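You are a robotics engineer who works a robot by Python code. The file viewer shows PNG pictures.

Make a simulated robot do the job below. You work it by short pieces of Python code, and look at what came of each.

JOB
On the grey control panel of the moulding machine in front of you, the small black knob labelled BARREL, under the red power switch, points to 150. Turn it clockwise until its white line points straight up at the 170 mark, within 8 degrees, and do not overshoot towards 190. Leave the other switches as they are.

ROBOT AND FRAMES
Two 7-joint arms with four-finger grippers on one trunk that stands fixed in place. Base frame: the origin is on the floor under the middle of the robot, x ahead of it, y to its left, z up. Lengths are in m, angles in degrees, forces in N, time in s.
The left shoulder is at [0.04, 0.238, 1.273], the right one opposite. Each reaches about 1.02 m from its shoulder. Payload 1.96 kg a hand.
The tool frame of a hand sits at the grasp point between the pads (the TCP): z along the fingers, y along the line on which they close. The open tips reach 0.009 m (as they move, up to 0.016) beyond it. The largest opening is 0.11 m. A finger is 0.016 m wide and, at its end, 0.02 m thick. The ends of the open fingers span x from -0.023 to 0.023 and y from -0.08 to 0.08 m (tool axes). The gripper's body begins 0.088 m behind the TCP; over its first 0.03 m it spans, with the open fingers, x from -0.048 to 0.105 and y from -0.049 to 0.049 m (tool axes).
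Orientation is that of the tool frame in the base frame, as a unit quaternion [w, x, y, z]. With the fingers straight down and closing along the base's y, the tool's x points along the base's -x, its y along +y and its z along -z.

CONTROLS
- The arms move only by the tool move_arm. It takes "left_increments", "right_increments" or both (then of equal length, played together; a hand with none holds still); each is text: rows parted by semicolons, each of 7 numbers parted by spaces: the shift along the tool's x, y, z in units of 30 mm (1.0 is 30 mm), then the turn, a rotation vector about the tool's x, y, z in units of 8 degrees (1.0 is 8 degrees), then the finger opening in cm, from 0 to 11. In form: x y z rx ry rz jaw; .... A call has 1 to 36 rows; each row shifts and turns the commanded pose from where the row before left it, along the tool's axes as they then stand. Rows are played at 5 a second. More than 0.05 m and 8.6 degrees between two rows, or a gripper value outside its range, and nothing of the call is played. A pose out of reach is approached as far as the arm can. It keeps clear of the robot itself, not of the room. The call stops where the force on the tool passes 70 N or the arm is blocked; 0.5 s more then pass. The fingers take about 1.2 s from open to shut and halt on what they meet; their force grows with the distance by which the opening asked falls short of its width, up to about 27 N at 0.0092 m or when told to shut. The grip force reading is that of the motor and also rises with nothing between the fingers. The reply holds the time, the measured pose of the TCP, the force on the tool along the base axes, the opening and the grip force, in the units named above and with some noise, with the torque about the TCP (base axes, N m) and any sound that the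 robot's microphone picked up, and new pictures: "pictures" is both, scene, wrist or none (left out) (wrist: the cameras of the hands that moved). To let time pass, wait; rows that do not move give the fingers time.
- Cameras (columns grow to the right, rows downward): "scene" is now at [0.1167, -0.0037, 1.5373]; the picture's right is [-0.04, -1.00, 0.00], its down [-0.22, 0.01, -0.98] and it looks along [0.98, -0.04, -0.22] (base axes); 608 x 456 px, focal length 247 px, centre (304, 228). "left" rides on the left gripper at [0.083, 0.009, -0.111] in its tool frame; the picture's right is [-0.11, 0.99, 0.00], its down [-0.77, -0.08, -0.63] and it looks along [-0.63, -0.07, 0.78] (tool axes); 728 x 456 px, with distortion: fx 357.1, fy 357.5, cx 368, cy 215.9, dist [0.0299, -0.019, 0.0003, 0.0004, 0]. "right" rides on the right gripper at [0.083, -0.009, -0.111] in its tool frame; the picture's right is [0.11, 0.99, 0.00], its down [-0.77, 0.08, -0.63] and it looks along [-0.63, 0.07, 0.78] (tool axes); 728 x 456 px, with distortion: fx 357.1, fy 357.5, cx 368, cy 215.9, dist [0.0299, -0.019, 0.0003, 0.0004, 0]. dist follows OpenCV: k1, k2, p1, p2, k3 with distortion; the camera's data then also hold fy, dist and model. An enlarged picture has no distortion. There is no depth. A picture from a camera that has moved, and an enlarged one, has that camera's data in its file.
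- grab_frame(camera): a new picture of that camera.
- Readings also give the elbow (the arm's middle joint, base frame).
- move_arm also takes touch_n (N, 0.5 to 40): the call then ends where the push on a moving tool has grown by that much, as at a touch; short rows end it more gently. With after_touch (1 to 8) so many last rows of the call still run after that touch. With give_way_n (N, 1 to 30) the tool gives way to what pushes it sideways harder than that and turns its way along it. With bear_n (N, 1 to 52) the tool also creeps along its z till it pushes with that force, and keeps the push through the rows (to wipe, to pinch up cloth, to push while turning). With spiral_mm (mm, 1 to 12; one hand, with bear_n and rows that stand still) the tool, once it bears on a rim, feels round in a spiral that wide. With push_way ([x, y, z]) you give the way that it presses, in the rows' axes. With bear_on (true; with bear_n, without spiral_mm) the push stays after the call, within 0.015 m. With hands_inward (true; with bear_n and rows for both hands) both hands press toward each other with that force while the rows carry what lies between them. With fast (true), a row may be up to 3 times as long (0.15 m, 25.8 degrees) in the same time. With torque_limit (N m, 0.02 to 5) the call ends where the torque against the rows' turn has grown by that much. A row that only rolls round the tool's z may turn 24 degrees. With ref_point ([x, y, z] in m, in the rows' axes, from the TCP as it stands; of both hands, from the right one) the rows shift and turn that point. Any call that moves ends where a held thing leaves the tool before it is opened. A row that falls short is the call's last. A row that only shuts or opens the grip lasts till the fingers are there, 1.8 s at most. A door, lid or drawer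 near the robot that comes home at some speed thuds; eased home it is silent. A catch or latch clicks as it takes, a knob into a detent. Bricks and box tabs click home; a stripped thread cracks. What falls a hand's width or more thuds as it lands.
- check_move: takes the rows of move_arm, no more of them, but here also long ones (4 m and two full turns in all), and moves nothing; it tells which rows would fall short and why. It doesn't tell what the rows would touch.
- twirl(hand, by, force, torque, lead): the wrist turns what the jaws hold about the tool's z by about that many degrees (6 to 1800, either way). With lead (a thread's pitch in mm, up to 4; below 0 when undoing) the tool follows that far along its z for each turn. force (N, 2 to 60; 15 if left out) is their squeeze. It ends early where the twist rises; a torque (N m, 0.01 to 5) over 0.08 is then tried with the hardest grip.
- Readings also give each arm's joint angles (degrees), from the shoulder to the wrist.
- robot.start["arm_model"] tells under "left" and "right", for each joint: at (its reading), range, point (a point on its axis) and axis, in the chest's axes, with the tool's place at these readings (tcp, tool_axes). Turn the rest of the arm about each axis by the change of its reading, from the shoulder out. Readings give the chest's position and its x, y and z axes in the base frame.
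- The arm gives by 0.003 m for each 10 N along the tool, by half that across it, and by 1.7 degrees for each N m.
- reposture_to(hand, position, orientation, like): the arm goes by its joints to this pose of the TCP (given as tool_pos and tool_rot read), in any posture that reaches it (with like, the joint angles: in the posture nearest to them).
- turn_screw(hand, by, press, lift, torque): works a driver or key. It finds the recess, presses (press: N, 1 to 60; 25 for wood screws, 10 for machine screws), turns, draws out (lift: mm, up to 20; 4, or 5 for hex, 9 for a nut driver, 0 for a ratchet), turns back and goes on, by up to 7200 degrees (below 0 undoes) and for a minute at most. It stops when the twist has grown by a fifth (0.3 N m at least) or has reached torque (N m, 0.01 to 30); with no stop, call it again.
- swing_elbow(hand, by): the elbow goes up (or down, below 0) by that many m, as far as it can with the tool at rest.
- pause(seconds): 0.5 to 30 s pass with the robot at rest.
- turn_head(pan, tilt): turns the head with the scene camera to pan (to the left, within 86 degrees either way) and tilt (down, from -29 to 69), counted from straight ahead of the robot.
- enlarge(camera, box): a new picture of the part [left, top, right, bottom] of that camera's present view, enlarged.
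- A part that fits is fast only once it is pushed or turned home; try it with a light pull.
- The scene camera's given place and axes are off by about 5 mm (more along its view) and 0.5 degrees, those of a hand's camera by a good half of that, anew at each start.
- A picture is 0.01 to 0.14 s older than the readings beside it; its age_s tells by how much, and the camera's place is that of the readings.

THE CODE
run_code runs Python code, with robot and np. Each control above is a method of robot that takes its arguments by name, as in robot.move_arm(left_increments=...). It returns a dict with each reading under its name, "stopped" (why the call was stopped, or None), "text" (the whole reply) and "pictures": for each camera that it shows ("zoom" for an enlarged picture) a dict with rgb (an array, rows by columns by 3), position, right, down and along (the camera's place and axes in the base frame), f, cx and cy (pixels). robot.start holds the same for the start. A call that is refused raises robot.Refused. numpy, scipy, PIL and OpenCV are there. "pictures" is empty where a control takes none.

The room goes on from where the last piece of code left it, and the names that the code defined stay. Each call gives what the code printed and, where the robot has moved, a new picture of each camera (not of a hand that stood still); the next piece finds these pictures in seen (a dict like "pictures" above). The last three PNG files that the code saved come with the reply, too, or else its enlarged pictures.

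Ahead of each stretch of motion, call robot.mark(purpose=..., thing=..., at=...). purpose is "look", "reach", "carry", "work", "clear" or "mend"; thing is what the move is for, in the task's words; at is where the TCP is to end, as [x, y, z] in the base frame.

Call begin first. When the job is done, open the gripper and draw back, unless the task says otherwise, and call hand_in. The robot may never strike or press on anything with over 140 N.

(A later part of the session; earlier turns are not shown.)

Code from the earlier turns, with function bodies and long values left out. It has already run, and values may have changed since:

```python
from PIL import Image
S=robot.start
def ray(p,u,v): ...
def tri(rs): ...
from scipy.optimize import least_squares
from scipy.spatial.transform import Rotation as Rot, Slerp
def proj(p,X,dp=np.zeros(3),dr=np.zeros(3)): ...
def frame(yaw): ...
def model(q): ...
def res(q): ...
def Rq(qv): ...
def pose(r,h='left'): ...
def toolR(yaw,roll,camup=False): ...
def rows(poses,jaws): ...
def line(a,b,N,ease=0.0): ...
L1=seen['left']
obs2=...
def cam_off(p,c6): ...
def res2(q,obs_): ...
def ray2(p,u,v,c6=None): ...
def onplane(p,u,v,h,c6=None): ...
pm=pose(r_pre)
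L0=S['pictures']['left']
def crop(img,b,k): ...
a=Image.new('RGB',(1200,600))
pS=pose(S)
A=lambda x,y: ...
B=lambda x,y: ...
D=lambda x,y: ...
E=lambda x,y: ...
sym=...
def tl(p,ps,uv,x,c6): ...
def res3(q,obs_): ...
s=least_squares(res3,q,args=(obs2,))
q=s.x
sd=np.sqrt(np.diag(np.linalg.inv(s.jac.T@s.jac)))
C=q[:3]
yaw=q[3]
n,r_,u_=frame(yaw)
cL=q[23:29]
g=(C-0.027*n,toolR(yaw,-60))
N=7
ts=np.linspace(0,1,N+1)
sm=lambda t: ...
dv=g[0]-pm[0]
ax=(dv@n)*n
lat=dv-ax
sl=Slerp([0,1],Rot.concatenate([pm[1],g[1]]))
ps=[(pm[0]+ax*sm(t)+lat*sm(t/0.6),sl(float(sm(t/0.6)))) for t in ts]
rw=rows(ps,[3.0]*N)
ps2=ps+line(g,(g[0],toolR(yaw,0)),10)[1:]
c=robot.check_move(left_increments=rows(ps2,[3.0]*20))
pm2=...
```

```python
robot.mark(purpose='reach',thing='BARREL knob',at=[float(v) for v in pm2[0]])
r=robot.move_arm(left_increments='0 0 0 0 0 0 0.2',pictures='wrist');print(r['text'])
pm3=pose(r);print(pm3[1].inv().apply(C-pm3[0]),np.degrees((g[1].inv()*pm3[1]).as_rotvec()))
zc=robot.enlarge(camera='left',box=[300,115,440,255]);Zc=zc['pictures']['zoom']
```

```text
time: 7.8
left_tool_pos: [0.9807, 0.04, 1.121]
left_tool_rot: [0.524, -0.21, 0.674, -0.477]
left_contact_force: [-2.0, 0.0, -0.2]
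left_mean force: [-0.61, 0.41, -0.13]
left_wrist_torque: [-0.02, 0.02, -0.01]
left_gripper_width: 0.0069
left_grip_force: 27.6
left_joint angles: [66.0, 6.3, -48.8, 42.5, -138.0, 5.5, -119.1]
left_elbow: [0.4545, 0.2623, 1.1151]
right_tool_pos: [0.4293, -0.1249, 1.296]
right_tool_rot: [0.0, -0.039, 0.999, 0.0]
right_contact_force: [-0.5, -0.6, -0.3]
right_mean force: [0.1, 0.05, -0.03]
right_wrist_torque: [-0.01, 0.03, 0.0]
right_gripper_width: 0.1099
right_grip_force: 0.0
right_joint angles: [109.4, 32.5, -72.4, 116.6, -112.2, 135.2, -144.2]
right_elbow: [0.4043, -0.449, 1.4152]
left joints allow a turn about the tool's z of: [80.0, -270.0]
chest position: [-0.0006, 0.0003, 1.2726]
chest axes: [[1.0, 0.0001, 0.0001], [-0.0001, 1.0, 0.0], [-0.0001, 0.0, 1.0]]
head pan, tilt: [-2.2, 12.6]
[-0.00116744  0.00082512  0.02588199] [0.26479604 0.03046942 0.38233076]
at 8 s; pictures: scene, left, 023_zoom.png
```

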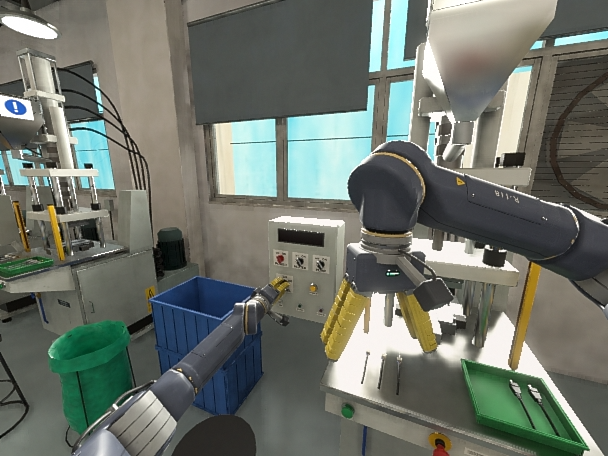

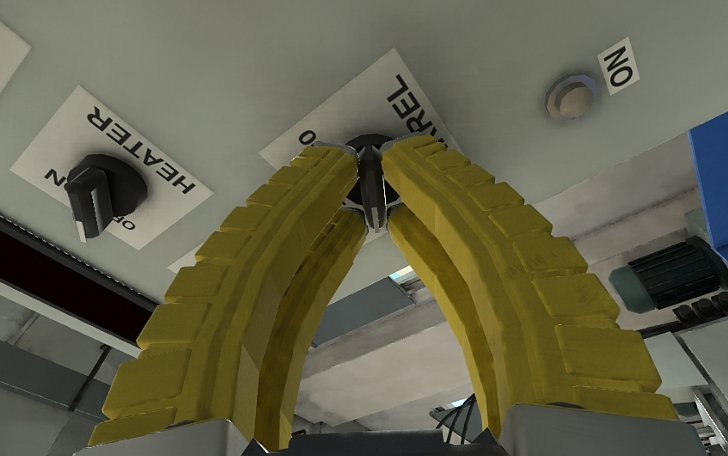

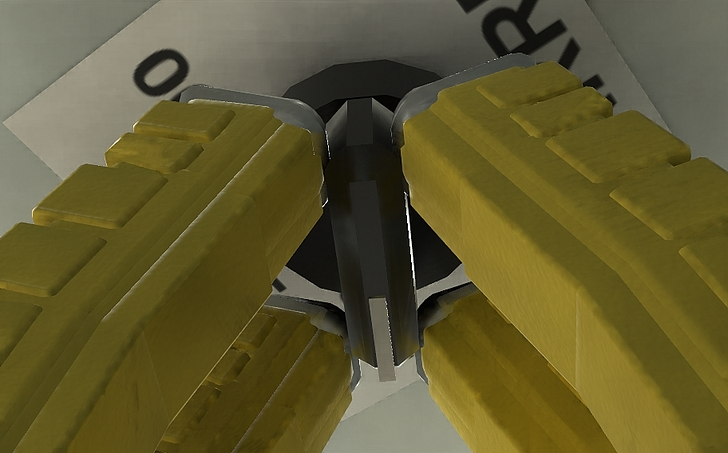

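```python
N=12
ang=np.diff(59.7*sm(np.linspace(0,1,N+1)))
rw='; '.join('0 0 0 0 0 %.4f 0.2'%(a/8) for a in ang)
robot.mark(purpose='work',thing='BARREL knob',at=[float(v) for v in pm3[0]])
r=robot.move_arm(left_increments=rw,ref_point=[-0.0006,0.0005,0.0],torque_limit=1.0,pictures='both');print(r['text'])
pm4=pose(r);print(pm4[1].inv().apply(C-pm4[0]),np.degrees((toolR(yaw,0).inv()*pm4[1]).as_rotvec()))
zd=robot.enlarge(camera='left',box=[300,115,440,255]);Zd=zd['pictures']['zoom']
ze=robot.enlarge(camera='scene',box=[250,258,310,318])
```

```text
time: 10.5
left_tool_pos: [0.9814, 0.0405, 1.1207]
left_tool_rot: [0.692, 0.153, 0.689, -0.153]
left_contact_force: [-1.4, 0.6, 4.2]
left_wrist_torque: [-0.02, -0.02, 0.02]
left_gripper_width: 0.0064
left_grip_force: 28.1
left_joint angles: [67.5, 7.5, -54.8, 42.6, -165.1, 3.8, -145.2]
left_elbow: [0.4581, 0.2684, 1.1199]
right_tool_pos: [0.4291, -0.125, 1.296]
right_tool_rot: [0.0, -0.039, 0.999, 0.0]
right_contact_force: [-0.7, 0.5, 0.5]
right_wrist_torque: [-0.02, 0.02, -0.01]
right_gripper_width: 0.1099
right_grip_force: 0.1
right_joint angles: [109.4, 32.5, -72.4, 116.6, -112.2, 135.2, -144.2]
right_elbow: [0.4043, -0.449, 1.4152]
left joints allow a turn about the tool's z of: [20.0, -310.0]
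chest position: [-0.0007, 0.0002, 1.2726]
chest axes: [[1.0, 0.0, 0.0002], [0.0, 1.0, 0.0001], [-0.0002, -0.0001, 1.0]]
head pan, tilt: [-2.2, 12.6]
heard: click
[-0.00016908  0.00066724  0.02546037] [ 0.1406637  -0.23734592  0.0522852 ]
at 10 s; pictures: scene, left, 026_zoom.png, 027_zoom.png
```

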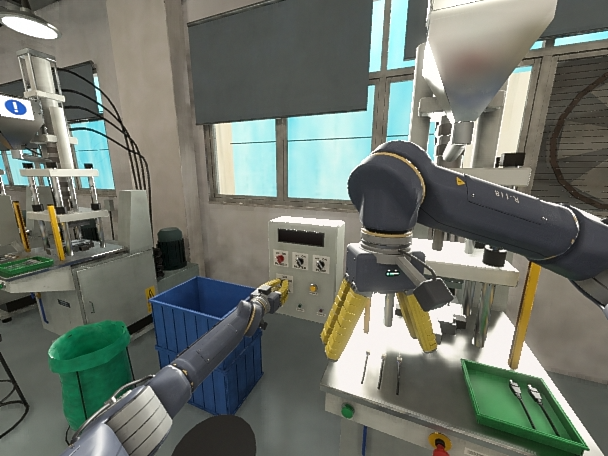

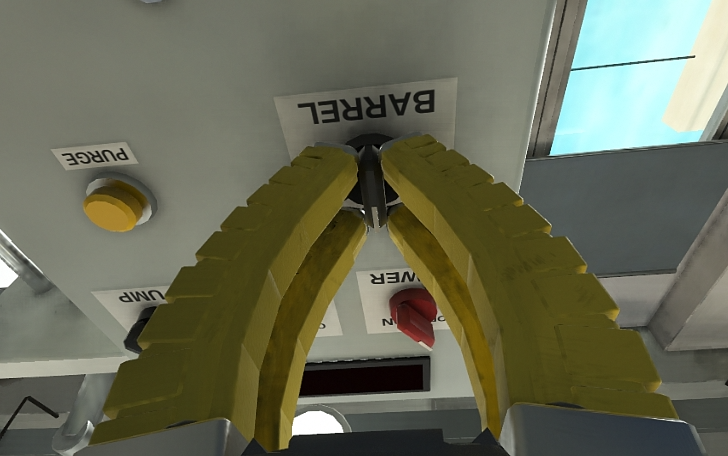

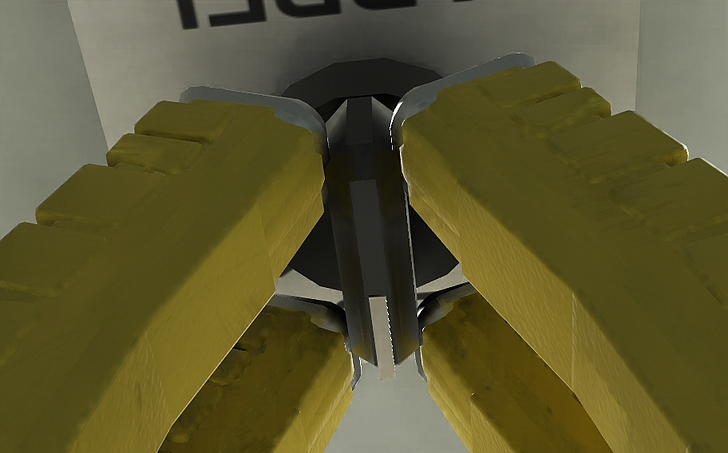

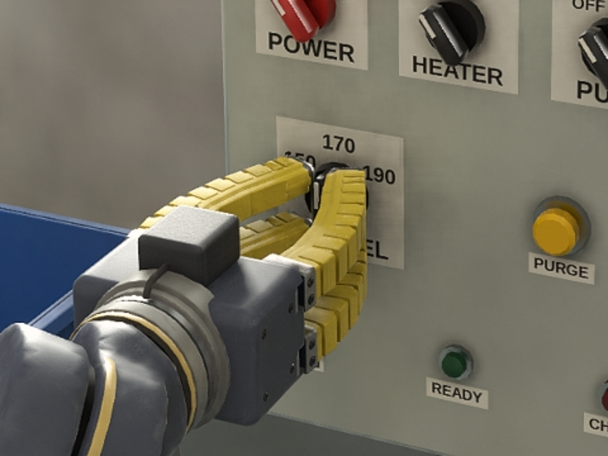

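```python
a_,b_=onplane(Zd,363,181,0.0255),onplane(Zd,387,377,0.026)
print('held angle',np.degrees(np.arctan2(*(b_-a_))))
N=8
dz=np.diff(-0.16*sm(np.linspace(0,1,N+1)))
rw='0 0 0 0 0 0 3.5; '+'; '.join('0 0 %.4f 0 0 0 %.1f'%(d/0.03,j) for d,j in zip(dz,[3.5,3.5,5,6,6,6,6,6]))
c=robot.check_move(left_increments=rw);print(c['text'])
if 'every row' in c['text']:
    robot.mark(purpose='clear',thing='BARREL knob',at=[float(v) for v in pm4[0]-0.16*n])
    r=robot.move_arm(left_increments=rw,pictures='both');print(r['text'])
    Lf=r['pictures']['left'];uv=proj(Lf,C);print(uv)
    top=max(0,int(uv[1])-45)
    zf=robot.enlarge(camera='left',box=[int(uv[0])-65,top,int(uv[0])+65,top+105]);Zf=zf['pictures']['zoom']
    zg=robot.enlarge(camera='scene',box=[262,243,338,305]);Zg=zg['pictures']['zoom']
```

```text
held angle 0.050285587583702517
left hand would fall short: row 7 (row 7: joint 5, 7 at its end (1 is at the shoulder); short by 0.009 m and 1.0 degrees; another posture of the arm reaches the last pose)
at 10 s; pictures: scene
```

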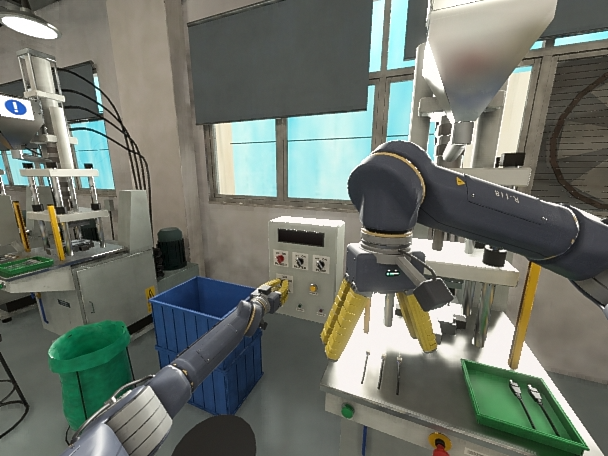

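```python
def retreat(dist,roll,N=9):
    ts=np.linspace(0,1,N+1)
    dz=np.diff(-dist*sm(ts));dr=np.diff(roll*sm((ts-0.3)/0.7))
    return '0 0 0 0 0 0 3.5; '+'; '.join('0 0 %.4f 0 0 %.4f %.1f'%(d/0.03,a/8,j) for d,a,j in zip(dz,dr,[3.5,3.5,5]+[6]*N))
for dist,roll in [(0.16,-20),(0.16,-30),(0.14,-20),(0.14,0),(0.12,0),(0.12,-20)]:
    print(dist,roll,robot.check_move(left_increments=retreat(dist,roll))['text'])
```

```text
0.16 -20 every row is in reach
0.16 -30 every row is in reach
0.14 -20 every row is in reach
0.14 0 left hand would fall short: row 9 (row 9: joint 5, 7 at its end (1 is at the shoulder); short by 0.014 m and 1.0 degrees; another posture of the arm reaches the last pose)
0.12 0 every row is in reach
0.12 -20 every row is in reach
at 10 s; pictures: scene
```

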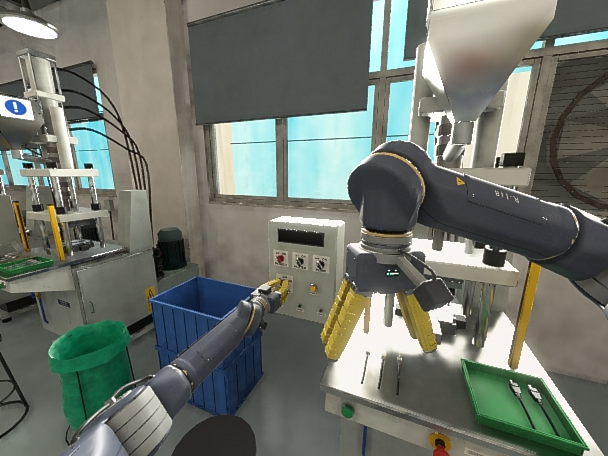

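```python
robot.mark(purpose='clear',thing='BARREL knob',at=[float(v) for v in pm4[0]-0.16*n])
r=robot.move_arm(left_increments=retreat(0.16,-30),pictures='both');print(r['text'])
Lf=r['pictures']['left'];uv=proj(Lf,C);print(uv)
top=max(0,int(uv[1])-55)
zf=robot.enlarge(camera='left',box=[int(uv[0])-75,top,int(uv[0])+75,top+125]);Zf=zf['pictures']['zoom']
zg=robot.enlarge(camera='scene',box=[262,243,338,305]);Zg=zg['pictures']['zoom']
```

```text
time: 14.0
left_tool_pos: [0.8367, 0.1091, 1.1176]
left_tool_rot: [0.627, -0.032, 0.707, -0.327]
left_contact_force: [-0.4, 0.0, -0.1]
left_wrist_torque: [0.01, -0.03, -0.03]
left_gripper_width: 0.0612
left_grip_force: 2.8
left_joint angles: [41.3, 14.4, -25.0, 89.2, -164.1, 35.7, -153.5]
left_elbow: [0.348, 0.3344, 0.9679]
right_tool_pos: [0.4294, -0.1251, 1.296]
right_tool_rot: [0.0, -0.039, 0.999, 0.0]
right_contact_force: [-0.8, -0.5, -0.1]
right_wrist_torque: [-0.01, -0.01, 0.03]
right_gripper_width: 0.1099
right_grip_force: 0.0
right_joint angles: [109.4, 32.5, -72.4, 116.6, -112.2, 135.2, -144.1]
right_elbow: [0.4043, -0.449, 1.4152]
left joints allow a turn about the tool's z of: [20.0, -110.0]
chest position: [-0.0005, 0.0003, 1.2726]
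chest axes: [[1.0, 0.0, 0.0], [0.0, 1.0, 0.0], [0.0, 0.0, 1.0]]
head pan, tilt: [-2.2, 12.6]
[365.66165649  65.4068818 ]
at 14 s; pictures: scene, left, 039_zoom.png, 040_zoom.png
```

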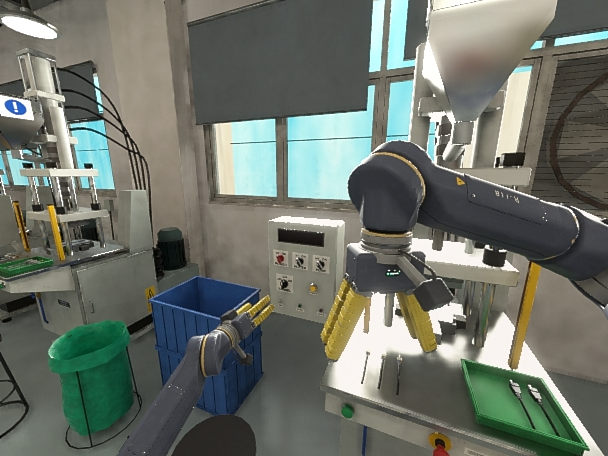

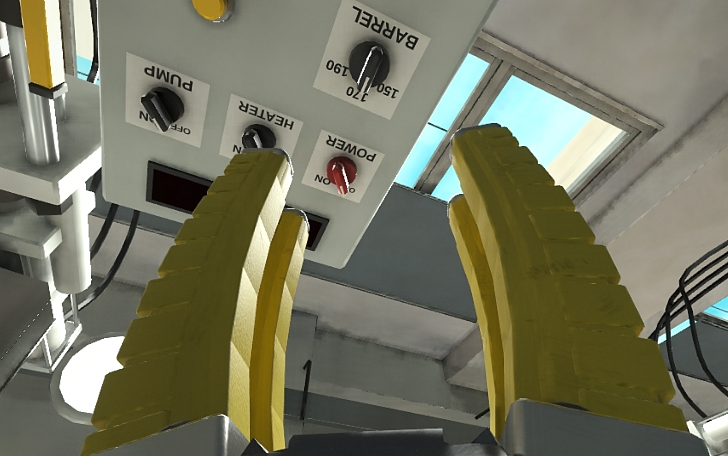

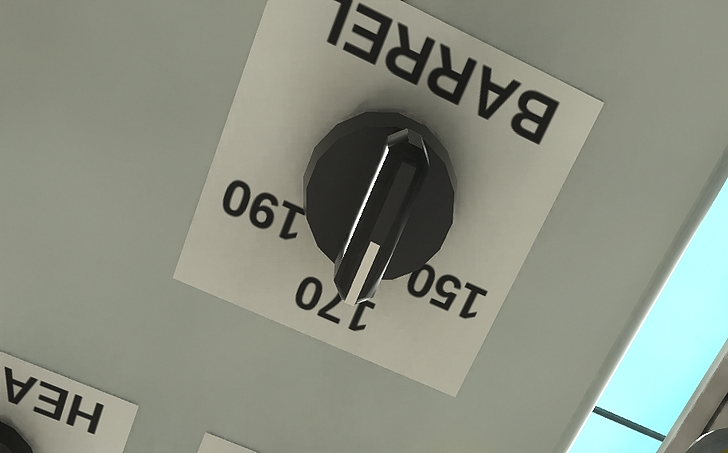

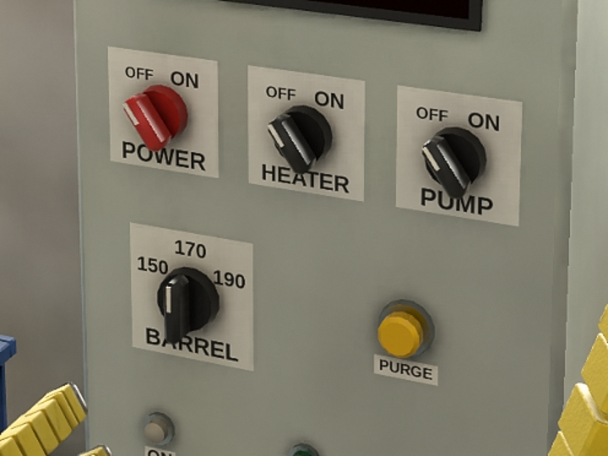

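```python
a_,b_=onplane(Zf,375,243,0.026),onplane(Zf,351,302,0.026)
c_,d_=onplane(Zf,604,102,0),onplane(Zf,456,397,0)
print('line',np.degrees(np.arctan2(*(b_-a_))),'label edge',np.degrees(np.arctan2(*(d_-c_))))
```

```text
line -1.4613052877703283 label edge -0.441969730615049
at 14 s; pictures: none, as the robot has not moved
```

Request:
hand_in()

```text
Handed in.
```

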